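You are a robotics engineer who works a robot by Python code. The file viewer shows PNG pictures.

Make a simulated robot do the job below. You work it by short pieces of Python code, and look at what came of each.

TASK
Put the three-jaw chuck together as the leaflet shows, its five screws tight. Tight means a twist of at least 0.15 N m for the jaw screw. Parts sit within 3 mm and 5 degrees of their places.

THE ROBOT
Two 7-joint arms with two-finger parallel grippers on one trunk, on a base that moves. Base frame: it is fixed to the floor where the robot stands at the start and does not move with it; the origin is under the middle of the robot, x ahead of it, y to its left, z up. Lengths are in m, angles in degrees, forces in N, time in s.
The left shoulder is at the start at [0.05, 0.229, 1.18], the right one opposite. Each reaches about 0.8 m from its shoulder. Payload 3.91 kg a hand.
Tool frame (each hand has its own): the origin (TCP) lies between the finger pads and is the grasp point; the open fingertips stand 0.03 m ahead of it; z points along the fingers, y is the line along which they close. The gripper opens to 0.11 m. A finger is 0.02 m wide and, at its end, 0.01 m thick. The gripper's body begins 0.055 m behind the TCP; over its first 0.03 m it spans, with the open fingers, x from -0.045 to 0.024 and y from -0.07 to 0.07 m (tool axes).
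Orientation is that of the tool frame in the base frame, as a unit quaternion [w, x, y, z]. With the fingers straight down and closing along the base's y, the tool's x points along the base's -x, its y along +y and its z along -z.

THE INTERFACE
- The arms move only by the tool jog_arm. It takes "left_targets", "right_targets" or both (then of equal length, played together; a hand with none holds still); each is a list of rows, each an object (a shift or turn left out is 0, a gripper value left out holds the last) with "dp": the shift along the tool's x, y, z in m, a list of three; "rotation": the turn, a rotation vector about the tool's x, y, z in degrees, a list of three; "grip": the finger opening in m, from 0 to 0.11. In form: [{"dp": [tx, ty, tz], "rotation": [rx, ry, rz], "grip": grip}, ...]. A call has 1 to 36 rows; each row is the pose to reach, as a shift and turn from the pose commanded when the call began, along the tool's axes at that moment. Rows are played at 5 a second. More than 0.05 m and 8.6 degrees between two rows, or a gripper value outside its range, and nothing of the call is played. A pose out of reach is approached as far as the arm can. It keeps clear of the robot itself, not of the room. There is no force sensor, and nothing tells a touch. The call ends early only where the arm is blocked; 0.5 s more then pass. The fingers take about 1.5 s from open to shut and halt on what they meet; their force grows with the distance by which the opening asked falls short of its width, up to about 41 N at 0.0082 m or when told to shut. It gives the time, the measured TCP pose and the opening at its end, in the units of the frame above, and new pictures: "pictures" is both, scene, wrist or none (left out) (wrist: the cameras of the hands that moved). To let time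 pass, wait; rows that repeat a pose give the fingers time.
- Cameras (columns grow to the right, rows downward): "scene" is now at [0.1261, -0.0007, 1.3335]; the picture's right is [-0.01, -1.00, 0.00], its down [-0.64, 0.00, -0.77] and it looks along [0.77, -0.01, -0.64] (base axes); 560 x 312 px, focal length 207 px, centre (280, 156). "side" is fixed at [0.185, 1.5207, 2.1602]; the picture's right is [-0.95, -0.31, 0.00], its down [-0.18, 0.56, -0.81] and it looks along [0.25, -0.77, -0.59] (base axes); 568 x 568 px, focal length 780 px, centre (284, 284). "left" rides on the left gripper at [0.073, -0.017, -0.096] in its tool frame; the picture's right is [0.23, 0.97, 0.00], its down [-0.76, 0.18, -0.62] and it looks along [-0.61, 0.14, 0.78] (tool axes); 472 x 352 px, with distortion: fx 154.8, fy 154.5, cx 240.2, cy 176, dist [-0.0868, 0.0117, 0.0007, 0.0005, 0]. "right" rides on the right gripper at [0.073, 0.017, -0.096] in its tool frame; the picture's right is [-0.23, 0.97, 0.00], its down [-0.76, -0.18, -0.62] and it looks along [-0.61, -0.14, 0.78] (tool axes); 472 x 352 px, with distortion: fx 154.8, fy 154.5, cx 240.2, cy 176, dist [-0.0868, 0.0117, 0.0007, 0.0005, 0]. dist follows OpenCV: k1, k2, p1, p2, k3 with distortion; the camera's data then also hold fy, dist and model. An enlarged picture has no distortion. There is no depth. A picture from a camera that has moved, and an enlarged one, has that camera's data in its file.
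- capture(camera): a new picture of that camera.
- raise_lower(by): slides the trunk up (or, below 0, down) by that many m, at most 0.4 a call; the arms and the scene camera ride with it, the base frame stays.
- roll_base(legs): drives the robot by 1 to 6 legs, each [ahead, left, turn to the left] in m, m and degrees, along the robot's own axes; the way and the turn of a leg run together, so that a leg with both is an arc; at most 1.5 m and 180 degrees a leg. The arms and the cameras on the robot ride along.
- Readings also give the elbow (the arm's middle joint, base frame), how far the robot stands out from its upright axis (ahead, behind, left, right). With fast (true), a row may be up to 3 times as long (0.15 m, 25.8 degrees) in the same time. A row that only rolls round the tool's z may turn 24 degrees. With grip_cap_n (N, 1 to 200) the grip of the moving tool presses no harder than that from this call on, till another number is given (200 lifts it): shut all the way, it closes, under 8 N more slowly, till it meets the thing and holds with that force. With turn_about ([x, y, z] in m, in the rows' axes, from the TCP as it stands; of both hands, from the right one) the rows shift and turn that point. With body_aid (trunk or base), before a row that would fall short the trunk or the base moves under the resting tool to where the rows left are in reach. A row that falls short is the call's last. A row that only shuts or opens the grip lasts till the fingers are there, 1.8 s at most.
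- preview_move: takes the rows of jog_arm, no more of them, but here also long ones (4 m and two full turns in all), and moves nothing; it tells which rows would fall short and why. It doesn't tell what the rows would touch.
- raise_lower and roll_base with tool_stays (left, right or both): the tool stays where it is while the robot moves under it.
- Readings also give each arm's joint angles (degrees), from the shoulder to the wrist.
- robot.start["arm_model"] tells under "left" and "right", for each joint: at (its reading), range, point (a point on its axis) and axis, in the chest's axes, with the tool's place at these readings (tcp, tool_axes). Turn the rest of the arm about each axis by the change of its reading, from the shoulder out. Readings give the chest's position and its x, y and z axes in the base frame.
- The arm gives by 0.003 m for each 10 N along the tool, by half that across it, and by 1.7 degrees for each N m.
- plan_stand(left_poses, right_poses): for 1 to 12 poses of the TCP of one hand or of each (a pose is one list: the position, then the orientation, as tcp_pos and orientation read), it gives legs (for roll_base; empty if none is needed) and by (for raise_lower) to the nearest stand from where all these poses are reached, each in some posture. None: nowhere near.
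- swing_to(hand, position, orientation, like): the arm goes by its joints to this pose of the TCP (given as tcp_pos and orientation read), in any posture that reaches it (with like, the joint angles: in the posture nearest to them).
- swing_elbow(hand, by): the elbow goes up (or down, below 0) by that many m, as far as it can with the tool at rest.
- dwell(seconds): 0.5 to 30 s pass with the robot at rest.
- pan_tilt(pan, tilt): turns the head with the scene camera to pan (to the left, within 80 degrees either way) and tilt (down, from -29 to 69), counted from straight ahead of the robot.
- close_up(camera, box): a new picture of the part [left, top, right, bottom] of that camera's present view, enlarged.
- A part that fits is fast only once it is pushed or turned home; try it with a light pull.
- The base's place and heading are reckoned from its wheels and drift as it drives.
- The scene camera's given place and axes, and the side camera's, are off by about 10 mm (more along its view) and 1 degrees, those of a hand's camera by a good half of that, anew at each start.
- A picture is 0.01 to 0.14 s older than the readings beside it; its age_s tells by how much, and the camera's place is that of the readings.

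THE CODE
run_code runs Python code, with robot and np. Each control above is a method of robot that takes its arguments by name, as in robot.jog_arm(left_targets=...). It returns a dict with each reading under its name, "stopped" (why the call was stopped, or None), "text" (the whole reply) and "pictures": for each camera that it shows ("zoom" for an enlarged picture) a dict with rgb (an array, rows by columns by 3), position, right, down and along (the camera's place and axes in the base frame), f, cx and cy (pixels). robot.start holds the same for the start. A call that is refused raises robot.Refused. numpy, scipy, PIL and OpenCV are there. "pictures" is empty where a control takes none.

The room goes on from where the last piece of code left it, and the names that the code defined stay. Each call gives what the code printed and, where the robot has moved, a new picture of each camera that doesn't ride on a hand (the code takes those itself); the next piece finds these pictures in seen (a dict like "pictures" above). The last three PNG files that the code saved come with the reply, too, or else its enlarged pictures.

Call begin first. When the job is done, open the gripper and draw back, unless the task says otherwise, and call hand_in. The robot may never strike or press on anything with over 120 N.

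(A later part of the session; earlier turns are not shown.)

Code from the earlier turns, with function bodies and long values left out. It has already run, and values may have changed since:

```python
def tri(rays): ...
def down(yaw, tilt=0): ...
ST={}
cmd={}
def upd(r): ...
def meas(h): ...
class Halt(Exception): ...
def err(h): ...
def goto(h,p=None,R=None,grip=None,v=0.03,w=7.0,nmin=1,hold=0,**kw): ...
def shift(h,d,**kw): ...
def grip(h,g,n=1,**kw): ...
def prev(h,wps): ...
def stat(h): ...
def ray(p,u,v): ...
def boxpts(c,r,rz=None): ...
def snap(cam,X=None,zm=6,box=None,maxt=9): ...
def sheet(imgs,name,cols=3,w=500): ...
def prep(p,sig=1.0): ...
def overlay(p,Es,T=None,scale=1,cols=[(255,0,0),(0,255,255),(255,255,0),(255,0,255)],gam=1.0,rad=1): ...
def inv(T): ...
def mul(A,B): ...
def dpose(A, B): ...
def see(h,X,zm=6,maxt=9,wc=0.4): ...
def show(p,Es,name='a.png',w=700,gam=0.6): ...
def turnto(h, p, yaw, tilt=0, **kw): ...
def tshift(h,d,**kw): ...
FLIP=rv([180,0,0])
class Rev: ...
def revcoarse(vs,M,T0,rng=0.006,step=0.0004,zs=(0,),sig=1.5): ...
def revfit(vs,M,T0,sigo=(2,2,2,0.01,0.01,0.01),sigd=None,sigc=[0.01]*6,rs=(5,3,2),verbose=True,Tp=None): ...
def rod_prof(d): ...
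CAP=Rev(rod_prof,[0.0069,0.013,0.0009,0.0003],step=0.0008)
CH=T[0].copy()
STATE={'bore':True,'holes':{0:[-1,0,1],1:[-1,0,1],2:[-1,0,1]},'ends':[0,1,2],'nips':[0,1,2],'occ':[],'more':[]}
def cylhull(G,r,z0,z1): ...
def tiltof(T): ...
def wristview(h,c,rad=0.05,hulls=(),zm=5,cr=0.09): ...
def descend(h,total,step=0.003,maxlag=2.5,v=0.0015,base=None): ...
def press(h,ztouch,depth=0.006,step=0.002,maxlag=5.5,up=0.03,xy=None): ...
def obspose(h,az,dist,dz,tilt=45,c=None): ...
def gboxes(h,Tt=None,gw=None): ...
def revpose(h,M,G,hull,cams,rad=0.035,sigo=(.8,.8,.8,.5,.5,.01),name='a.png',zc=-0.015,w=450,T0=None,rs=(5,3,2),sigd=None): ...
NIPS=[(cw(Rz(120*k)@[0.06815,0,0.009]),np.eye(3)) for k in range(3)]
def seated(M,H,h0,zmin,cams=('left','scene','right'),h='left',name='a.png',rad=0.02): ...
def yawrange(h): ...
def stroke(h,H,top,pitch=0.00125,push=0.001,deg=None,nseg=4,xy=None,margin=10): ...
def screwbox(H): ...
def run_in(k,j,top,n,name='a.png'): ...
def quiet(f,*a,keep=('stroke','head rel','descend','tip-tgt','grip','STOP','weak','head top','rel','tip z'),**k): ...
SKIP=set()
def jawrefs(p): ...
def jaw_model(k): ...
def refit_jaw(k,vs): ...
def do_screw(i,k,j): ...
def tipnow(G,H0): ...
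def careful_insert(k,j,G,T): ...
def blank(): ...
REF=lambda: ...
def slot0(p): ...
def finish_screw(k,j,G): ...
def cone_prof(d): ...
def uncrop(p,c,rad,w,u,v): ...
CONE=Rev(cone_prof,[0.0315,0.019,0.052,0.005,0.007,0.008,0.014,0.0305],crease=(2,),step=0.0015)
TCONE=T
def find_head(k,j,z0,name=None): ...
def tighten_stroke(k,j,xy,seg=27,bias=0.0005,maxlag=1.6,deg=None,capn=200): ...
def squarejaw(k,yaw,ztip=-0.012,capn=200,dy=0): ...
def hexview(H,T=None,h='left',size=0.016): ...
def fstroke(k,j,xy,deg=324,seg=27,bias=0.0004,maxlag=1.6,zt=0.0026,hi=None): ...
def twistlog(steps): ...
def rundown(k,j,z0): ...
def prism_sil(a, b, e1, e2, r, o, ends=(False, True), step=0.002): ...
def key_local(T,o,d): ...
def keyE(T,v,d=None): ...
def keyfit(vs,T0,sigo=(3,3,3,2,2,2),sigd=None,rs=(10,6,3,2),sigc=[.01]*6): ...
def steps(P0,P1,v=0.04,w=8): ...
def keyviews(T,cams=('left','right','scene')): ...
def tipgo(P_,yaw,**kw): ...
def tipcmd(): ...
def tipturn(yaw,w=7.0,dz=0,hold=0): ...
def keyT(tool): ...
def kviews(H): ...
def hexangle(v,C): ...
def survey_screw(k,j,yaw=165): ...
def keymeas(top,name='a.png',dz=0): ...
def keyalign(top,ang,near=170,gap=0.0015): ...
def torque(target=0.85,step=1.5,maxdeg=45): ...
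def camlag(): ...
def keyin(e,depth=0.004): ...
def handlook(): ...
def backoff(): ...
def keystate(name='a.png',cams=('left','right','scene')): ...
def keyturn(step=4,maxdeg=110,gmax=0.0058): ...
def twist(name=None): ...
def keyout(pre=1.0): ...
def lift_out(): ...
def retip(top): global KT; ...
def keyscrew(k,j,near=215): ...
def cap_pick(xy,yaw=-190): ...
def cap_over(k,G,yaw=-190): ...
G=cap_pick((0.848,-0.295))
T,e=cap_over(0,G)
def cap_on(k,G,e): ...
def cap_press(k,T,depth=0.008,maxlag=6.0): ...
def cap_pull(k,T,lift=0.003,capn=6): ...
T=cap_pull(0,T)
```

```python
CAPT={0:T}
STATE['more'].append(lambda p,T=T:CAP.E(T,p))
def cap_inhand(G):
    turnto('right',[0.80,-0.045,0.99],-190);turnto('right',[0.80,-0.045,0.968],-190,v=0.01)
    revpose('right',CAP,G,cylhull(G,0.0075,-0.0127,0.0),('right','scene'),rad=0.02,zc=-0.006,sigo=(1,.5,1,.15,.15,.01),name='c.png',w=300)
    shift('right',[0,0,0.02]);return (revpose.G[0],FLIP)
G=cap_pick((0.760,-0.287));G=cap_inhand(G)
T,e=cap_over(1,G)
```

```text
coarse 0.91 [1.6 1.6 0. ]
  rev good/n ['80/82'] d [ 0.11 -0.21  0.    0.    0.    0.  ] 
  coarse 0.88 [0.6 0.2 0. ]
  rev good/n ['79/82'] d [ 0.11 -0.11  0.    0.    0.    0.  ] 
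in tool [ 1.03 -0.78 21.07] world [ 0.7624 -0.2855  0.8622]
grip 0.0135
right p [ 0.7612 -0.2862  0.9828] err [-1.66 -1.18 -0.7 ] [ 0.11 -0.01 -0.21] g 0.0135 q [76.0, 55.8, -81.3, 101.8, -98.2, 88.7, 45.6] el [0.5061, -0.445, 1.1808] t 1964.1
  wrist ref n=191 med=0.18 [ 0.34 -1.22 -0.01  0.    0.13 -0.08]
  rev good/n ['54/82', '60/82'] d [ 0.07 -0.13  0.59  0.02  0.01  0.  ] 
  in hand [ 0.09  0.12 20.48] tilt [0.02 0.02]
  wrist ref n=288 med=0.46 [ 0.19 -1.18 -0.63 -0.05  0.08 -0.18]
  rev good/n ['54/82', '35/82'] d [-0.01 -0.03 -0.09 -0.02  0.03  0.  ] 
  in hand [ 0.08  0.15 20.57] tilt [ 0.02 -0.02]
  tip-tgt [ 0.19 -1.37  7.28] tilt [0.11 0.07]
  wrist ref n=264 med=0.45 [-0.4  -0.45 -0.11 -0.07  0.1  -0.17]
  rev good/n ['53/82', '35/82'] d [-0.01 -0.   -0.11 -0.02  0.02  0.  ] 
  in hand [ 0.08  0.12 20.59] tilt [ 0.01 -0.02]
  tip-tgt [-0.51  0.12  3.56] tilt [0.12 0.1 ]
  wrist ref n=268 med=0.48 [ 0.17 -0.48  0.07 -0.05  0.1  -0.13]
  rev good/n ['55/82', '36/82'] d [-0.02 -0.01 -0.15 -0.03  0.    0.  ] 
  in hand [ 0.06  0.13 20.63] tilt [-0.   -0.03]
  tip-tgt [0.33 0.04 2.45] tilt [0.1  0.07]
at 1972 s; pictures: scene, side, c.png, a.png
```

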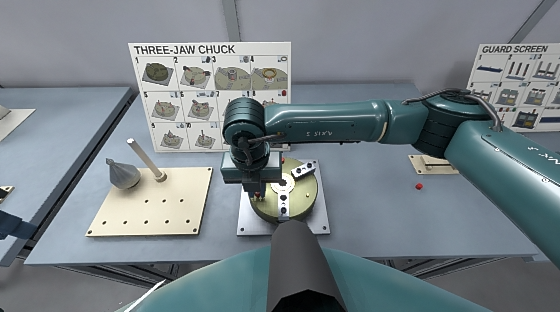

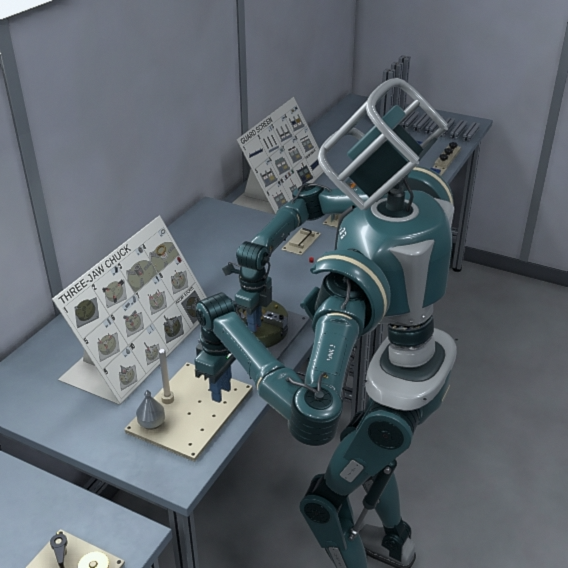

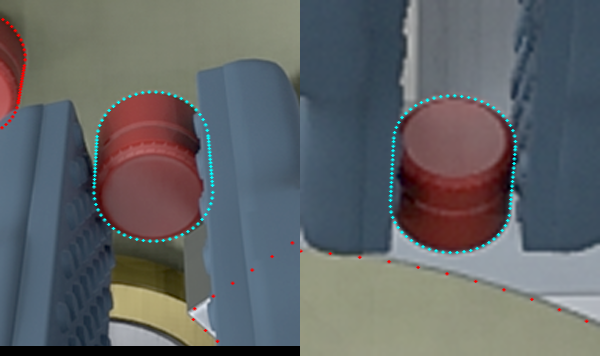

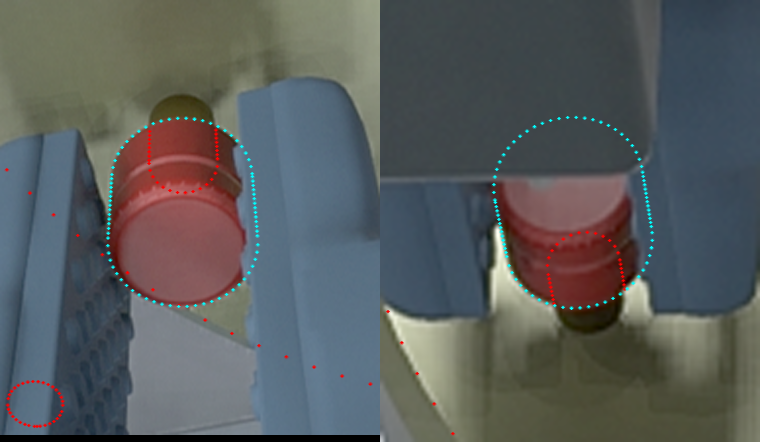

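```python
T=cap_on(1,G,e)
T=cap_press(1,T,depth=0.006,maxlag=5.5)
T=cap_pull(1,T)
```

```text
descend 11.4 lags [0.0, 0.6, -0.2, 1.0]
  wrist ref n=239 med=0.41 [ 0.33 -0.39  1.22 -0.02  0.28 -0.11]
  rev good/n ['52/82', '33/82'] d [-0.05  0.08 -0.21  0.04 -0.02  0.  ] 
  in hand [ 0.03  0.04 20.69] tilt [-0.01  0.04]
cap top rel [ 0.43  0.24 13.78]
  wrist ref n=305 med=0.38 [ 0.9  -0.67  0.89  0.03  0.   -0.17]
  coarse 0.92 [0.4 0.  2. ]
  rev good/n ['81/82', '82/82'] d [-0.08  0.18 -0.47  0.    0.    0.  ] 
  top rel [ 0.32  0.18 14.23]

descend 8.0 lags [0.3, 2.2, 4.2, 6.1]
  tip z at press 14.3
  wrist ref n=295 med=0.41 [ 0.22 -0.99  1.14 -0.    0.01 -0.15]
  coarse 0.92 [0.4 0.  2. ]
  rev good/n ['82/82', '82/82'] d [-0.08  0.17 -0.47  0.    0.    0.  ] 
  top rel [ 0.32  0.17 14.23]




gw 0.0135 (cap top, tool z, lag) [(np.float64(14.12), np.float64(36.91), 0.8), (np.float64(14.11), np.float64(36.92), -0.7), (np.float64(14.16), np.float64(37.46), -1.6)]
  wrist ref n=308 med=0.36 [-0.06 -0.49  0.45  0.04 -0.03 -0.13]
  coarse 0.92 [0.4 0.  2. ]
  rev good/n ['82/82', '82/82'] d [-0.08  0.17 -0.46  0.    0.    0.  ] 
  top rel [ 0.32  0.17 14.24]
at 1991 s; pictures: scene, side, b.png, a.png
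```

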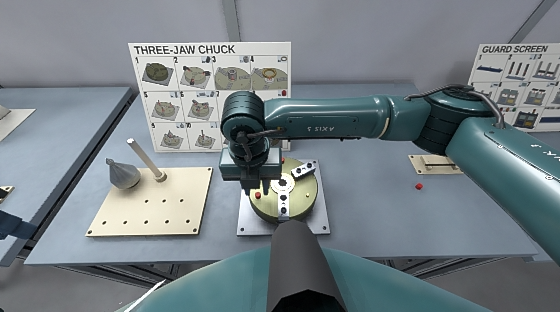

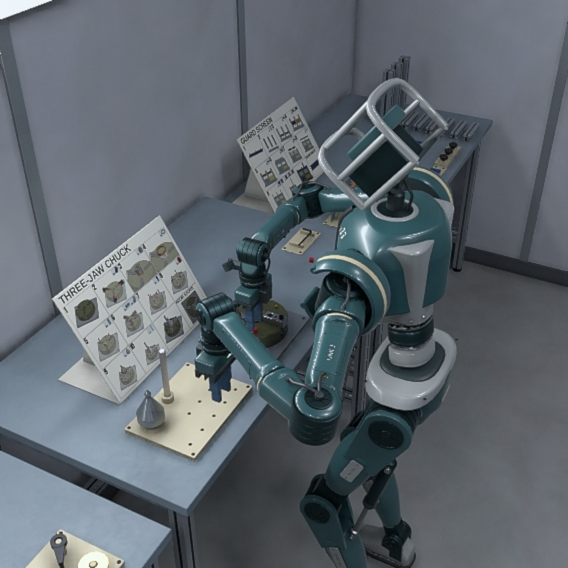

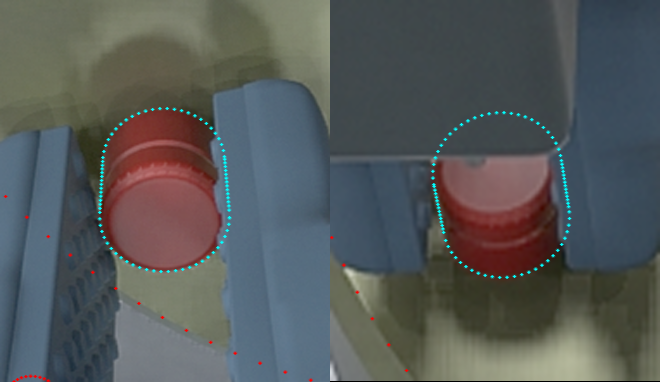

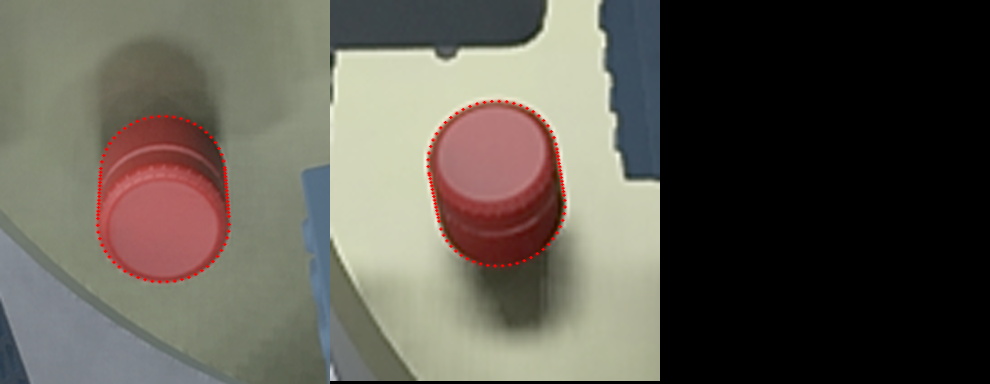

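```python
CAPT[1]=T;STATE['more'].append(lambda p,T=T:CAP.E(T,p))
shift('right',[0,0,0.03])
G=cap_pick((0.687,-0.379));G=cap_inhand(G)
T,e=cap_over(2,G)
```

```text
coarse 0.89 [0.4 0.8 0. ]
  rev good/n ['74/82'] d [ 0.13 -0.02  0.    0.    0.    0.  ] 
  coarse 0.81 [ 0.6 -1.   0. ]
  rev good/n ['74/82'] d [-0.19  0.12  0.    0.    0.    0.  ] 
in tool [ 1.11  0.61 22.25] world [ 0.6879 -0.3791  0.8622]
grip 0.0134
right p [ 0.6879 -0.3801  0.9836] err [-0.61 -1.08  0.1 ] [ 0.12  0.1  -0.21] g 0.0134 q [72.1, 75.7, -79.0, 108.7, -96.1, 85.4, 32.9] el [0.4042, -0.4778, 1.2003] t 2003.7
  wrist ref n=180 med=0.15 [ 1.4  -0.3   1.18  0.05  0.07 -0.1 ]
  rev good/n ['54/82', '59/82'] d [ 0.44 -0.2   1.08 -0.01  0.05  0.  ] 
  in hand [ 0.47  0.12 21.16] tilt [ 0.05 -0.02]
  wrist ref n=414 med=0.35 [-0.04 -1.5   0.57  0.02  0.15 -0.14]
  rev good/n ['49/82', '38/82'] d [-0.09  0.   -0.15 -0.02  0.03  0.  ] 
  in hand [ 0.39  0.13 21.32] tilt [ 0.03 -0.03]
  tip-tgt [ 0.22 -1.7   8.42] tilt [0.19 0.  ]
  wrist ref n=411 med=0.34 [ 0.62 -1.45  0.47  0.06  0.11 -0.16]
  rev good/n ['55/82', '37/82'] d [-0.11 -0.01 -0.27 -0.01  0.    0.  ] 
  in hand [ 0.37  0.16 21.44] tilt [ 0.   -0.01]
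  tip-tgt [ 0.69 -0.11  3.07] tilt [ 0.11 -0.06]
  wrist ref n=409 med=0.33 [ 0.83 -1.44  1.38  0.07  0.11 -0.13]
  rev good/n ['56/82', '37/82'] d [-0.13  0.   -0.32  0.    0.    0.  ] 
  in hand [ 0.35  0.14 21.49] tilt [0. 0.]
  tip-tgt [ 0.51 -0.01  3.07] tilt [ 0.11 -0.07]
  wrist ref n=412 med=0.31 [ 0.04 -1.15  1.27  0.06  0.09 -0.13]
  rev good/n ['53/82', '35/82'] d [-0.13 -0.   -0.32 -0.   -0.    0.  ] 
  in hand [ 0.34  0.15 21.48] tilt [-0. -0.]
  tip-tgt [-0.56  0.28  2.11] tilt [ 0.09 -0.06]
  wrist ref n=412 med=0.32 [-0.23 -1.11  1.23  0.07  0.1  -0.14]
  rev good/n ['54/82', '35/82'] d [-0.13 -0.   -0.32 -0.03  0.01  0.  ] 
  in hand [ 0.34  0.15 21.48] tilt [ 0.   -0.03]
  tip-tgt [-0.52  0.16  2.06] tilt [ 0.1  -0.04]
at 2013 s; pictures: scene, side, c.png, a.png
```

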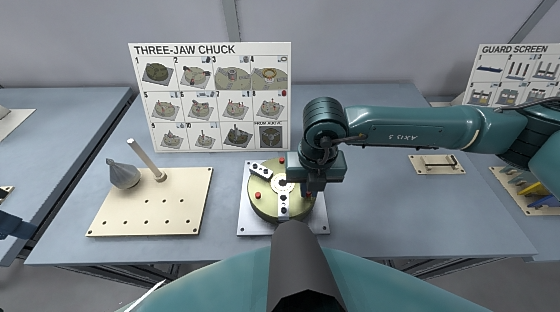

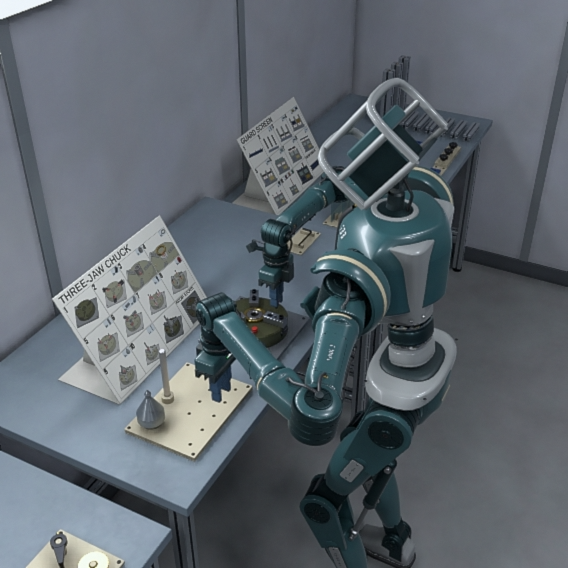

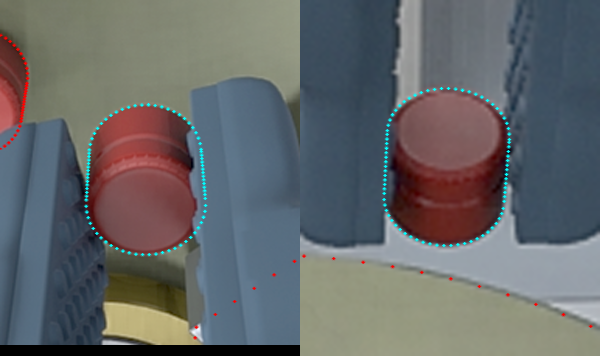

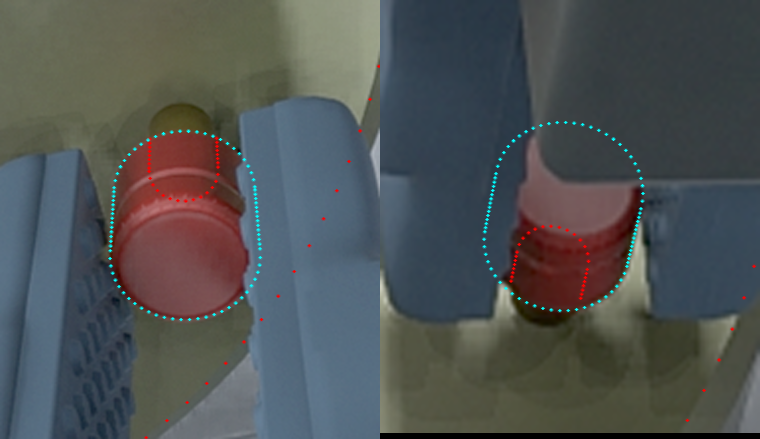

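```python
shift('right',[0.0003,0,0],hold=1)
T=cap_on(2,G,e)
if T[0][2]-CH[2]>0.017: raise Halt('cap high')
T=cap_press(2,T,depth=0.006,maxlag=5.5)
T=cap_pull(2,T)
```

```text
descend 11.1 lags [-0.6, -0.5, -1.2, 0.6]
  wrist ref n=396 med=0.34 [ 0.31 -0.86  2.37  0.05  0.05 -0.13]
  rev good/n ['40/82', '28/82'] d [-0.2   0.04 -0.43  0.05 -0.03  0.  ] 
  in hand [ 0.27  0.12 21.59] tilt [-0.02  0.05]
cap top rel [ 0.28  0.43 13.74]
  wrist ref n=406 med=0.30 [-0.06  0.15  0.42  0.03  0.01 -0.12]
  coarse 0.88 [0.4 0.4 2. ]
  rev good/n ['81/82', '82/82'] d [-0.16 -0.07 -0.3   0.    0.    0.  ] 
  top rel [ 0.24  0.33 14.4 ]

descend 8.0 lags [0.4, 2.0, 4.0, 6.0]
  tip z at press 14.4
  wrist ref n=410 med=0.29 [-0.54 -0.96  0.55  0.01  0.04 -0.09]
  coarse 0.87 [0.4 0.4 2. ]
  rev good/n ['81/82', '82/82'] d [-0.17 -0.11 -0.29  0.    0.    0.  ] 
  top rel [ 0.23  0.29 14.41]




gw 0.0136 (cap top, tool z, lag) [(np.float64(14.25), np.float64(35.97), -0.3), (np.float64(14.25), np.float64(35.97), -1.8), (np.float64(14.19), np.float64(37.16), -1.8)]
  wrist ref n=411 med=0.32 [ 0.61 -0.04  1.31  0.2   0.15 -0.16]
  coarse 0.89 [0.4 0.4 2. ]
  rev good/n ['81/82', '82/82'] d [-0.15 -0.07 -0.32  0.    0.    0.  ] 
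  top rel [ 0.25  0.33 14.38]
at 2033 s; pictures: scene, side, b.png, a.png
```

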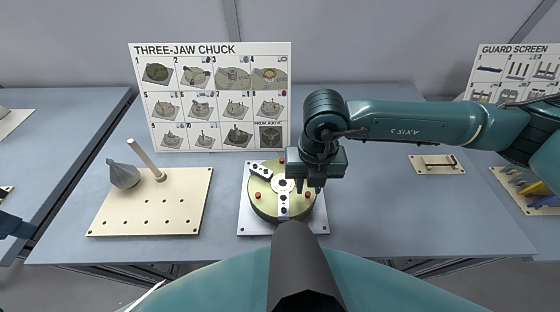

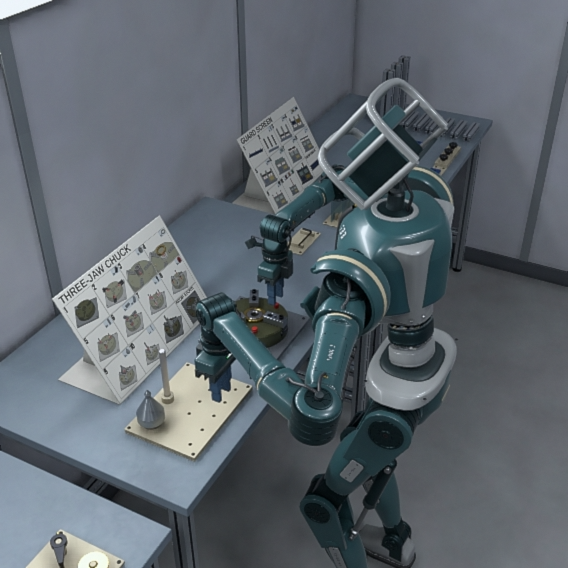

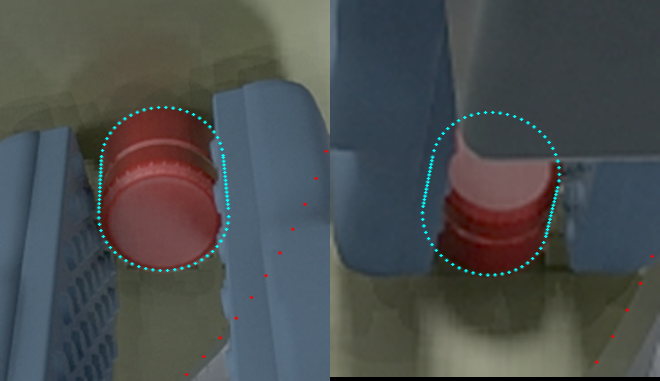

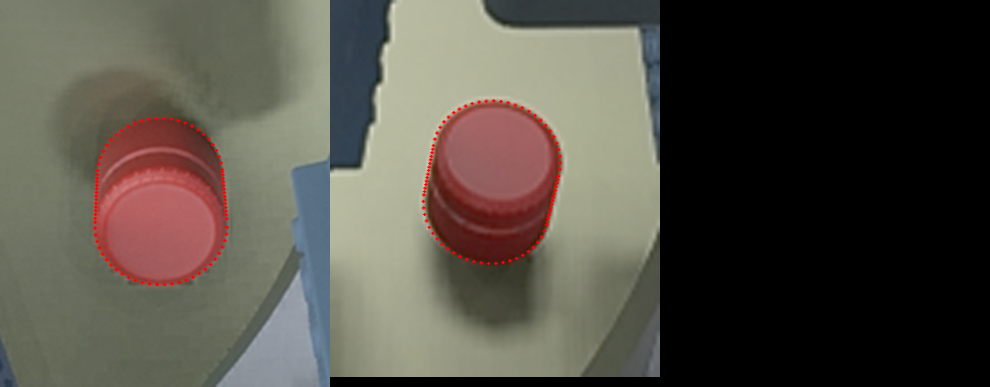

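```python
CAPT[2]=T;STATE['more'].append(lambda p,T=T:CAP.E(T,p))
shift('right',[0,0,0.05],v=0.02);turnto('right',[0.69,-0.24,1.04],-190);turnto('right',[0.69,-0.26,1.05],-285,grip=0.11)
OP=obspose('right',255,0.35,0.14);turnto('right',OP[0],-285,45)
turnto('left',[0.71,0.25,1.04],-10);turnto('left',[0.72,0.12,1.02],20);turnto('left',[0.76,0.05,1.0],140)
SKIP.clear();SKIP.add(2)
squarejaw(2,49.88+180,dy=0.8)
```

```text
wrist ref n=150 med=0.20 [-0.34 -2.53 -1.1  -0.03 -0.03 -0.21]
e0 [[-1.63 -1.73 -1.84]
 [ 0.16  0.2  -0.52]]
gw 0.0241 [[-0.43 -0.63 -1.54]
 [-0.1  -0.05 -0.73]]
  wrist ref n=122 med=0.23 [-0.62 -2.01 -0.45 -0.17 -0.12 -0.3 ]
  coarse 0.67 [ 0.3 -0.   0. ] 1
  fit n [57, 39, 38] / 60 med px [0.54, 0.19, 0.26] d [-0.06  0.11 -0.05  0.    0.    0.44]
  jaw 2 rel [-0.79  0.37 -0.04  0.    0.   -1.92]
at 2055 s; pictures: scene, side, a.png
```

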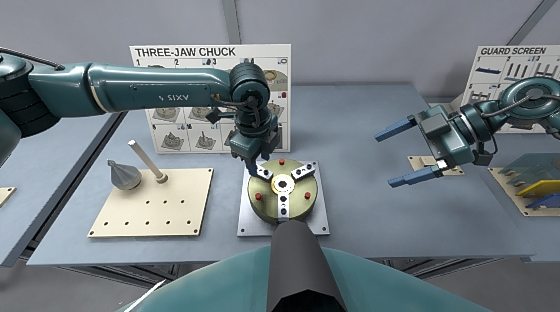

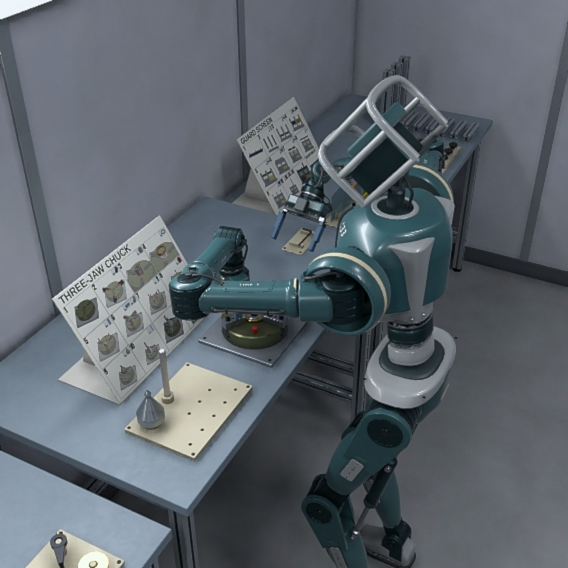

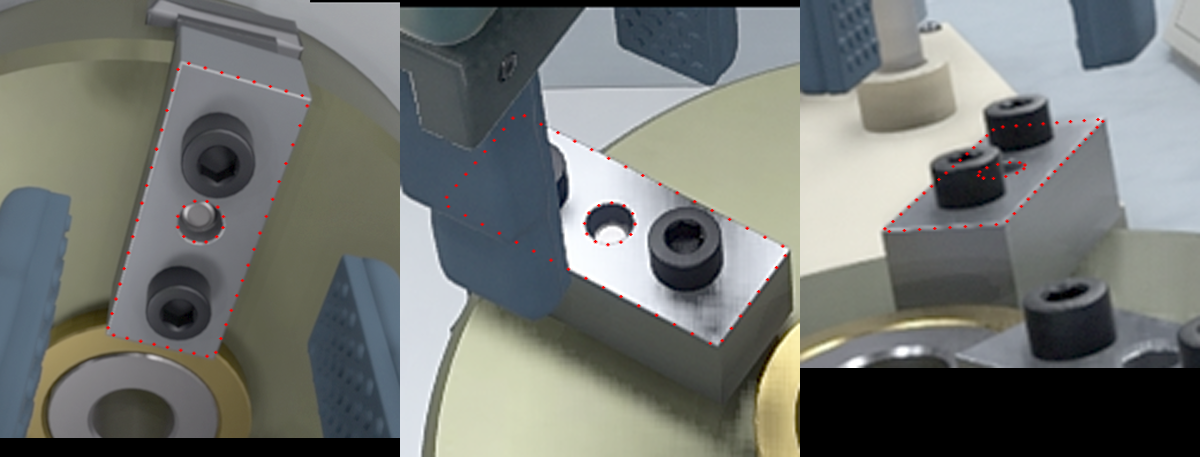

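```python
SKIP.clear()
shift('left',[0,0,0.06],v=0.02);turnto('left',[0.72,0.12,1.06],40);turnto('left',[0.74,0.25,1.08],-60,grip=0.085)
print(prev('left',[(np.array([0.80,0.39,1.08]),down(-95)),(np.array([0.852,0.392,1.05]),down(-95)),(np.array([0.852,0.392,0.922]),down(-95))]))
turnto('left',[0.76,0.36,1.08],-10);stat('left')
XX=np.vstack([boxpts([0.852,0.392,0.92],0.045,0.06),boxpts([0.847,0.313,0.94],0.02,0.085)])
pc=see('left',XX,6,maxt=9);ps=snap('scene',XX,6);pd=snap('side',XX,6)
sheet([overlay(v,[CONE.E(TCONE,v)],scale=500/v['rgb'].shape[1],gam=0.6) for v in(pc,ps,pd)],'a.png',3,500)
```

```text
left hand would fall short: row 1, 2, 3 (row 1: joint 7 at its end (1 is at the shoulder); short by 0.14 m and 32.0 degrees; another posture of the arm reaches the last pose; with body_aid the robot looks for a place from which the rows are in reach)
left p [0.7583 0.3587 1.0798] err [-1.7 -1.3 -0.2] [-0.23  0.02  0.02] g 0.0849 q [85.4, 84.0, -77.4, 123.5, -86.0, 96.7, -140.3] el [0.5505, 0.5739, 1.2326] t 2067.3
at 2067 s; pictures: scene, side, a.png
```

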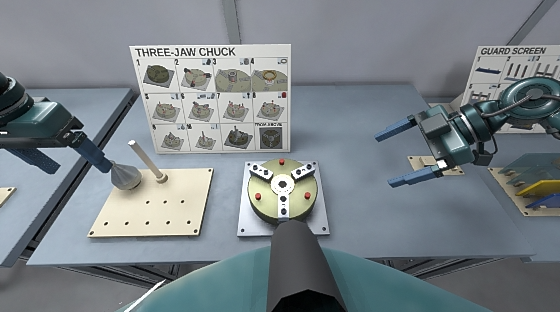

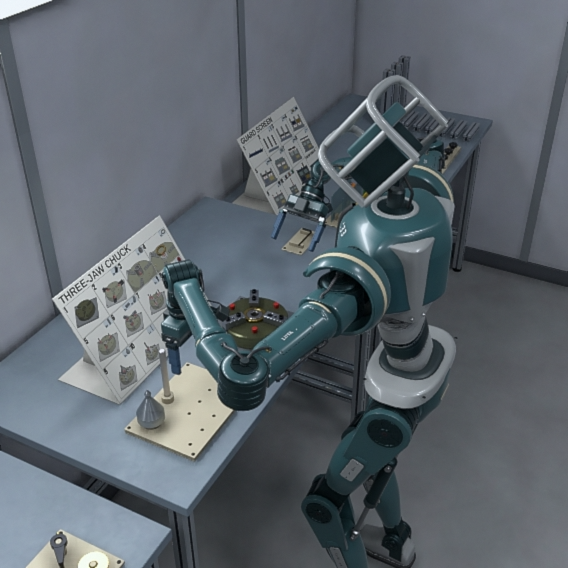

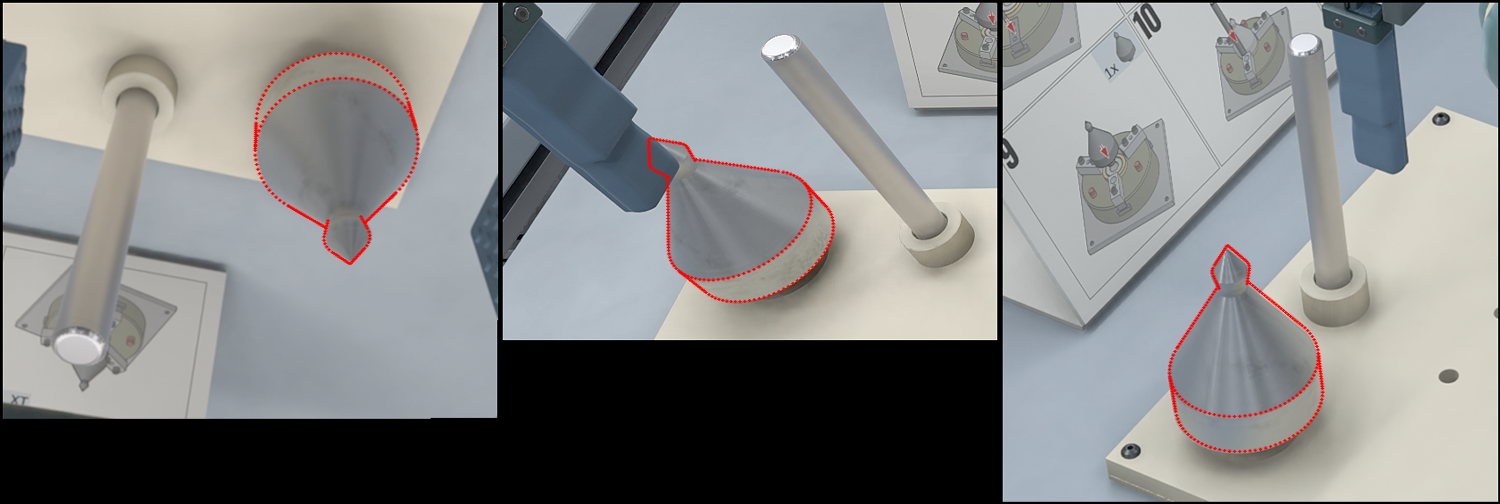

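```python
ROD=Rev(rod_prof,np.array([0.0075,0.145,0.001,0.001]));ROD.zmin=-0.12
# rod top by triangulation
def px(v,u,w,W=500): s=v['rgb'].shape[1]/W;return ray(v,u*s,w*s)
X,r=tri([px(pc,79,346),px(ps,280,46),px(pd,305,44)]);print(X,r)
for v in(pc,ps,pd): prep(v);v['occ']=gboxes('left')
TROD,d=revfit([pc,ps,pd],ROD,(X,np.eye(3)),sigo=(2,2,2,1.5,1.5,.01),sigd=(0.5,.001,.5,.001),rs=(8,5,3,2),sigc=(.5,.5,.5,.06,.06,.06));ROD.d=d;print(TROD,tiltof(TROD),d)
sheet([overlay(v,[ROD.E(TROD,v)],scale=500/v['rgb'].shape[1],gam=0.6) for v in(pc,ps,pd)],'a.png',3,500)
print(prev('left',[(np.array([0.80,0.39,1.08]),down(100)),(np.array([0.84,0.39,1.08]),down(160))]))
turnto('left',[0.78,0.39,1.08],130);turnto('left',[0.80,0.40,1.08],265);stat('left')
print(prev('left',[(np.array([0.852,0.392,1.06]),down(265)),(np.array([0.852,0.392,0.922]),down(265))]))
```

```text
[0.8482 0.3119 1.0157] [0.0004955607890629393, 0.00043487007194520973, 0.00014296987061642211]
  rev good/n ['44/62', '60/63', '57/62'] d [ 0.31 -0.33  0.03  0.12 -0.02  0.  ] [  7.65 145.     1.41   1.  ]
(array([0.8485, 0.3115, 1.0157]), array([[ 1.    , -0.    , -0.0004],
       [-0.    ,  1.    , -0.002 ],
       [ 0.0004,  0.002 ,  1.    ]])) [-0.0222 -0.1159] [0.0076 0.145  0.0014 0.001 ]
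every row is in reach
left p [0.7993 0.3992 1.0792] err [-0.7 -0.8 -0.8] [-0.17 -0.15  0.22] g 0.0849 q [75.2, 82.7, -67.0, 111.9, -88.6, 98.2, 124.3] el [0.5559, 0.5707, 1.2276] t 2075.5
every row is in reach
at 2075 s; pictures: scene, side, a.png
```

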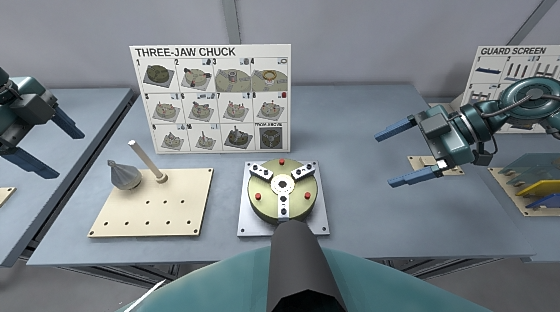

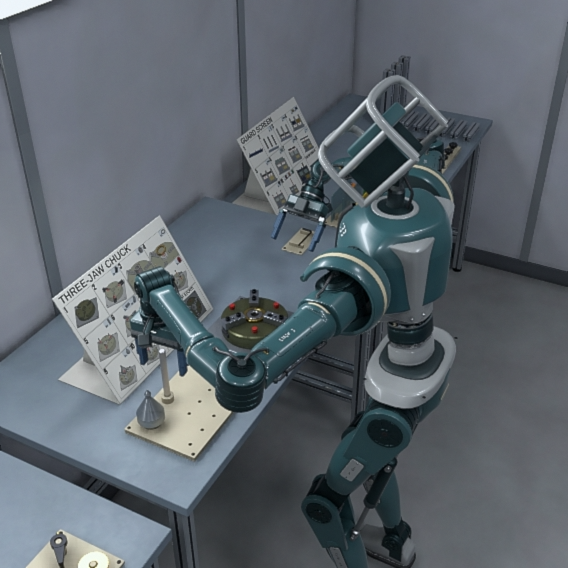

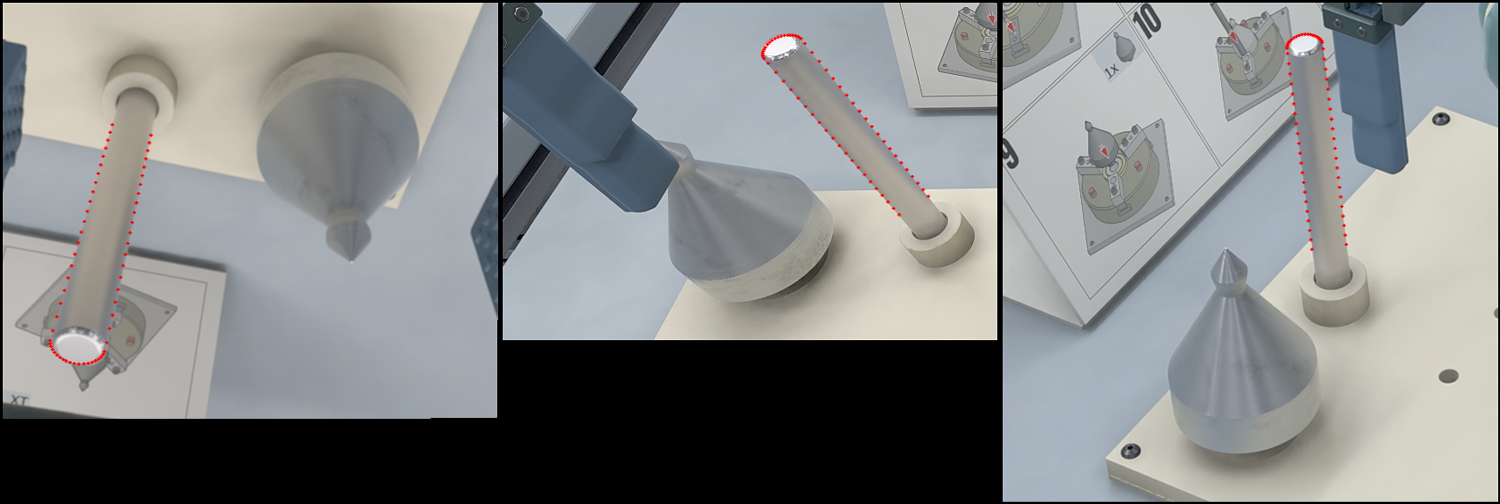

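```python
yc=266
turnto('left',[*TCONE[0][:2],1.07],yc,grip=0.085);turnto('left',[*TCONE[0][:2],0.985],yc,v=0.015)
p=see('left',boxpts(TCONE[0]+[0,0,0.025],0.04,0.05),6,maxt=9);prep(p)
XX=np.vstack([boxpts([0.852,0.392,0.96],0.07,0.10),boxpts([0.847,0.313,0.96],0.02,0.085)])
ps=snap('scene',XX,6);pd=snap('side',XX,6)
T=revcoarse([p],CONE,TCONE,rng=0.004);T,_=revfit([p],CONE,T,sigo=(2,2,.01,.01,.01,.01));print(T[0],TCONE[0]);TC1=T
sheet([overlay(v,[CONE.E(T,v)],scale=500/v['rgb'].shape[1],gam=0.6) for v in(p,ps,pd)],'a.png',3,500);stat('left')
```

```text
coarse 0.6 [-0.8  1.2  0. ]
  rev good/n ['116/190'] d [ 0.24 -0.09  0.    0.    0.    0.  ] 
[0.8514 0.3932 0.8997] [0.852  0.3921 0.8997]
left p [0.8518 0.3917 0.9842] err [-0.18 -0.36 -0.8 ] [0.25 0.23 0.19] g 0.0849 q [65.8, 72.8, -71.1, 99.4, -97.7, 87.1, 121.8] el [0.5954, 0.5468, 1.1917] t 2077.9
at 2078 s; pictures: scene, side, a.png
```

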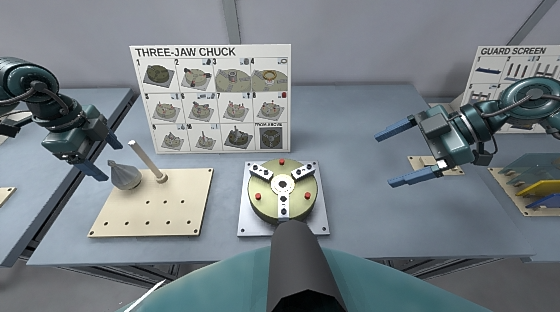

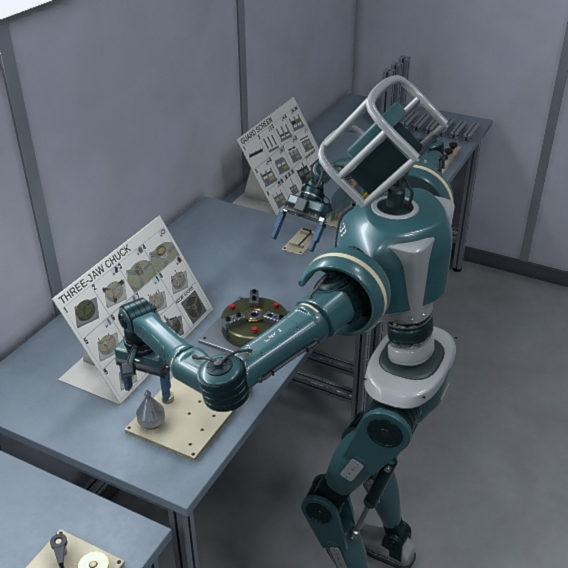

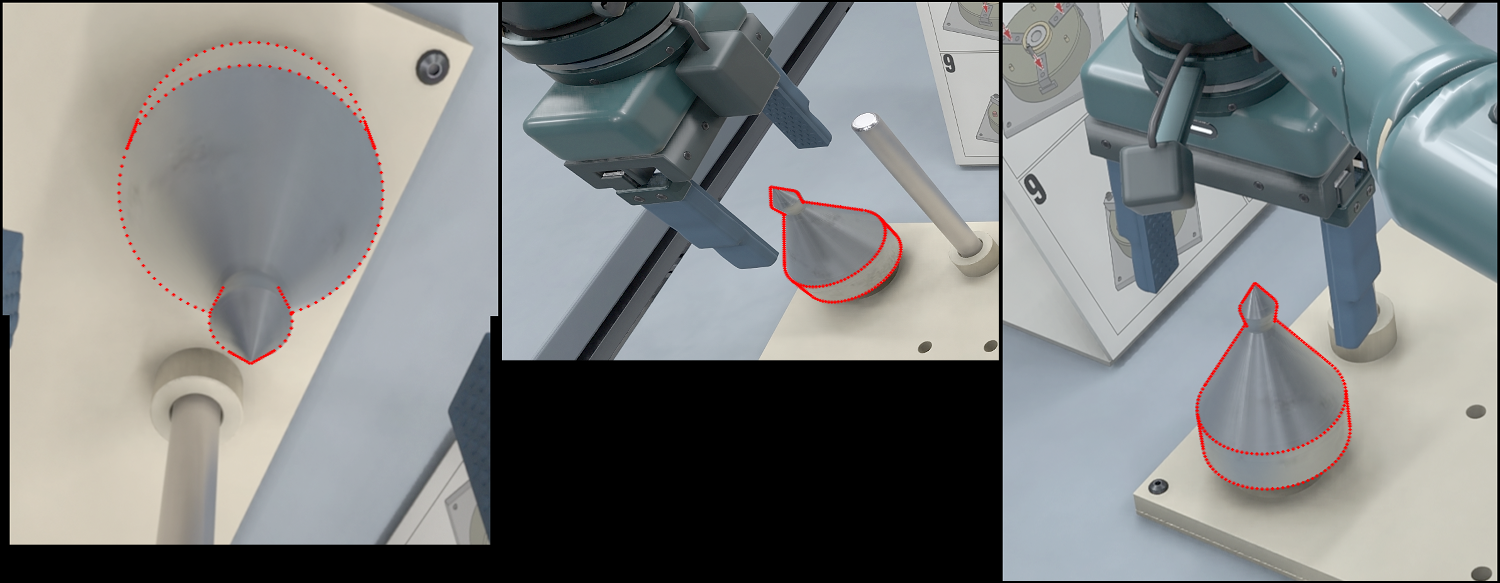

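```python
turnto('left',[*TC1[0][:2],0.955],yc,v=0.01,grip=0.078);stat('left')
descend('left',0.955-0.9235,0.008,2.5,v=0.004);stat('left')
p=see('left',boxpts(TCONE[0]+[0,0,0.025],0.04,0.05),4,maxt=9);prep(p)
ps=snap('scene',XX,6);pd=snap('side',XX,6)
for v in(ps,pd): prep(v);v['occ']=gboxes('left')
T,_=revfit([p],CONE,TC1,sigo=(1,1,1,.01,.01,.01));G=mul(inv(p['tool']),T);print('in tool',np.round(G[0]*1000,2),T[0])
sheet([overlay(v,[CONE.E(T,v),ROD.E(TROD,v)],scale=500/v['rgb'].shape[1],gam=0.6) for v in(p,ps,pd)],'a.png',3,500)
```

```text
left p [0.8503 0.391  0.953 ] err [-1.12 -2.16 -2.  ] [0.25 0.23 0.19] g 0.0779 q [62.6, 72.2, -72.4, 98.3, -99.4, 82.9, 121.6] el [0.5983, 0.5476, 1.1841] t 2079.0
descend 31.5 lags [1.5, 1.3, 0.4, 1.0]
left p [0.8506 0.3914 0.9225] err [-0.82 -1.76 -1.  ] [0.25 0.23 0.19] g 0.0779 q [59.5, 70.9, -73.7, 96.4, -101.3, 78.7, 121.4] el [0.5994, 0.5453, 1.1731] t 2081.9
  rev good/n ['137/205'] d [-0.03  0.23 -0.36  0.    0.    0.  ] 
in tool [ 1.16  0.59 23.26] [0.8514 0.3934 0.8994]
at 2082 s; pictures: scene, side, a.png
```

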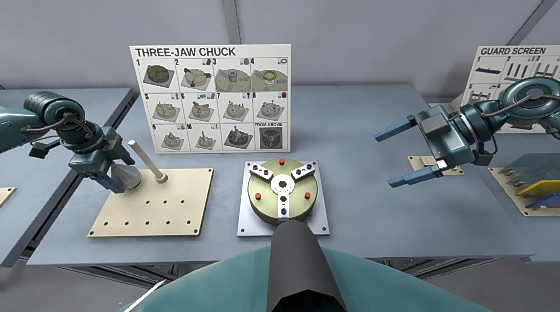

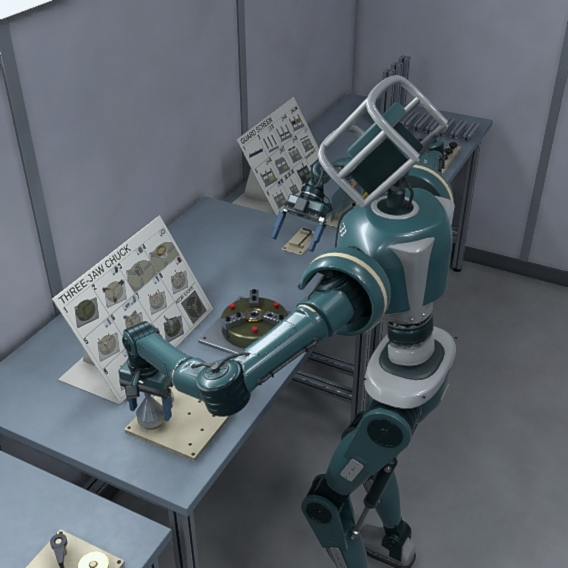

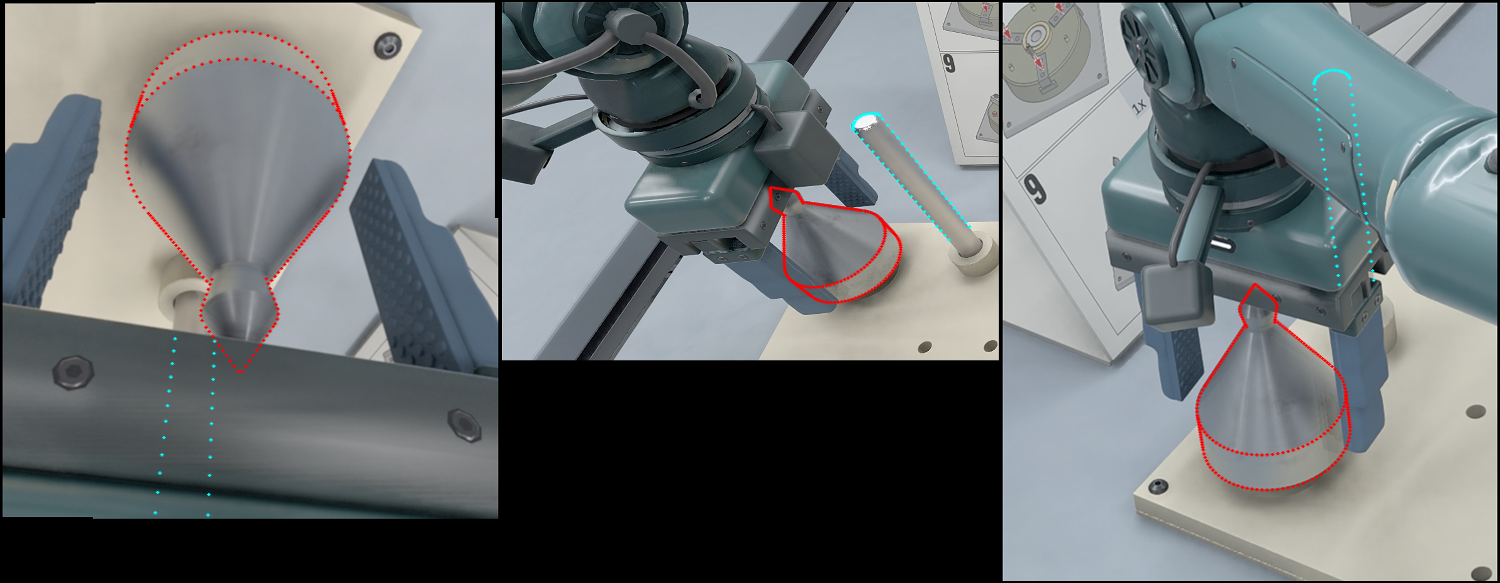

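```python
tshift('left',[0.001,0.0005,0.0005],hold=1)
print(grip('left',0.0,3,grip_cap_n=200));stat('left')
def cone_in_hand(G,name=None):
    T=mul(meas('left'),G);p=see('left',boxpts(T[0]+[0,0,0.025],0.04,0.05),4,maxt=9);prep(p)
    T=mul(p['tool'],G);T,_=revfit([p],CONE,T,sigo=(.7,.3,1.5,1,1,.01),rs=(8,5,3,2));g=mul(inv(p['tool']),T);print('in tool',np.round(g[0]*1000,2),'tilt',np.round(tiltof(T),2),'gw',ST['left_grip_width'],'err',np.round(err('left')[0],1))
    if name: show(p,[CONE.E(T,p)],name,450)
    return g
GC=cone_in_hand((np.array([0,0,0.023]),FLIP))
shift('left',[0,0,0.008],v=0.002,hold=2);g=cone_in_hand(GC)
if abs(g[0][2]-GC[0][2])>0.001: raise Halt('slip')
shift('left',[0,0,0.03],v=0.004,hold=2);g=cone_in_hand(GC,'a.png')
XX=boxpts([0.852,0.392,0.91],0.05,0.06);ps=snap('scene',XX,6);pd=snap('side',XX,6);T=mul(meas('left'),g)
sheet([overlay(v,[CONE.E(T,v)],scale=500/v['rgb'].shape[1],gam=0.6) for v in(ps,pd)],'b.png',2,500)
```

```text
0.0639
left p [0.8504 0.3922 0.9218] err [-1.59 -1.93 -1.2 ] [0.25 0.23 0.19] g 0.0639 q [59.5, 70.9, -73.7, 96.1, -101.2, 78.7, 121.1] el [0.5994, 0.5453, 1.1731] t 2083.7
  rev good/n ['104/208'] d [-0.27  0.04 -0.22  0.06  0.12  0.  ] 
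in tool [ 0.02 -0.27 23.22] tilt [ 0.19 -0.21] gw 0.0639 err [-1.6 -1.9 -1.2]
  rev good/n ['105/208'] d [ 0.06 -0.1  -0.27 -0.08 -0.09  0.  ] 
in tool [-0.08 -0.21 23.48] tilt [ 0.18 -0.09] gw 0.0639 err [-1.  -0.6 -2.5]
  rev good/n ['116/208'] d [ 0.12 -0.14 -0.45  0.08  0.07  0.  ] 
in tool [-0.12 -0.14 23.67] tilt [ 0.35 -0.28] gw 0.0639 err [-0.9 -1.7 -2.6]
at 2088 s; pictures: scene, side, a.png, b.png
```

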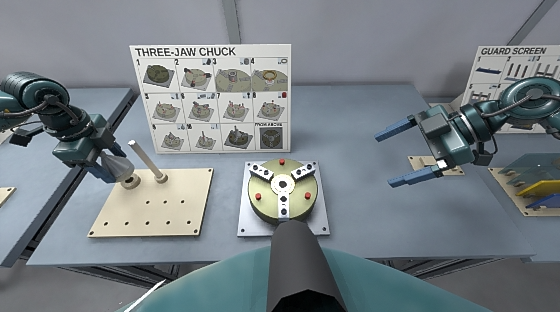

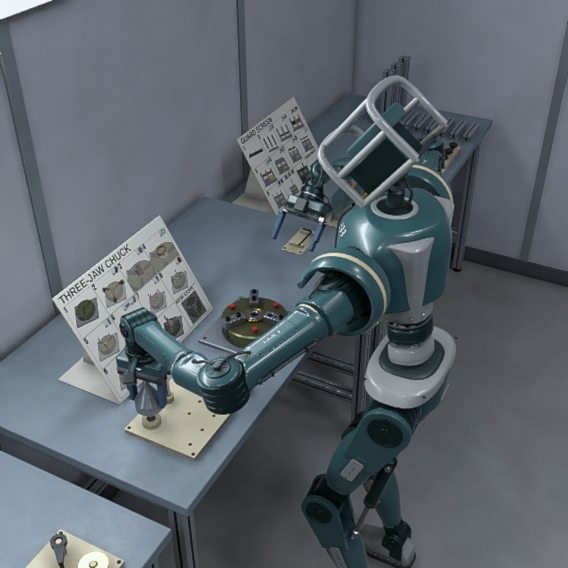

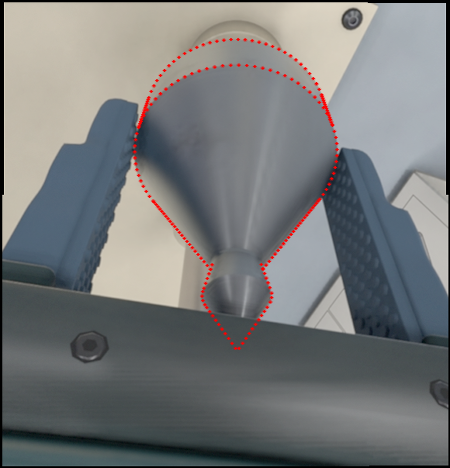

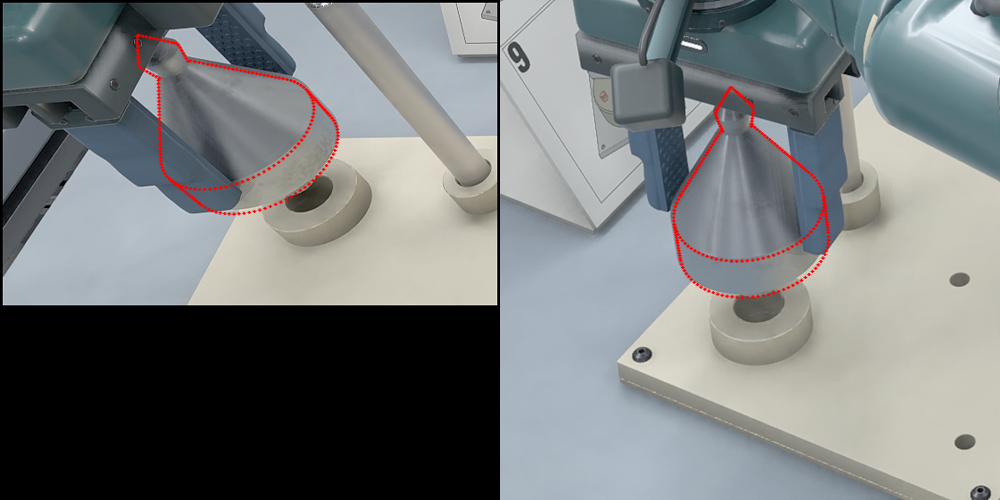

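```python
for i in range(2):
    upd(robot.dwell(seconds=3));g=cone_in_hand(GC);print(ST['time'])
blank()
```

```text
rev good/n ['118/208'] d [ 0.15 -0.15 -0.5   0.06  0.07  0.  ] 
in tool [-0.13 -0.11 23.71] tilt [ 0.3  -0.25] gw 0.0639 err [-0.8 -1.5 -2.5]
2090.7
  rev good/n ['120/208'] d [ 0.13 -0.13 -0.43  0.06 -0.01  0.  ] 
in tool [-0.1  -0.13 23.64] tilt [ 0.22 -0.25] gw 0.0639 err [-0.8 -1.5 -2.5]
2093.7
at 2094 s; pictures: scene, side, z.png
```

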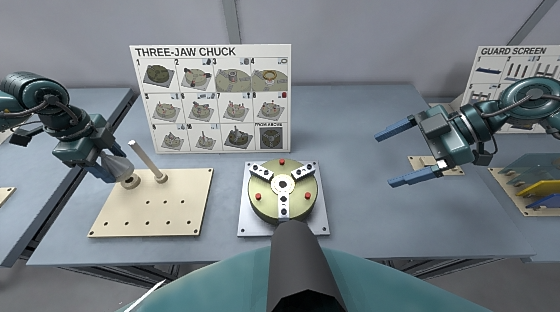

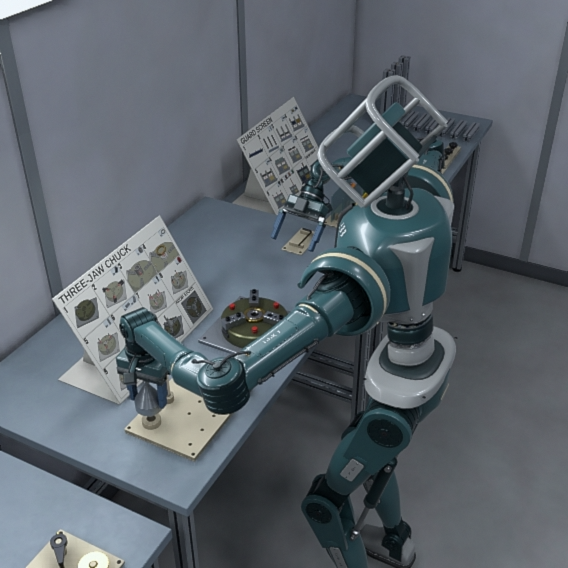

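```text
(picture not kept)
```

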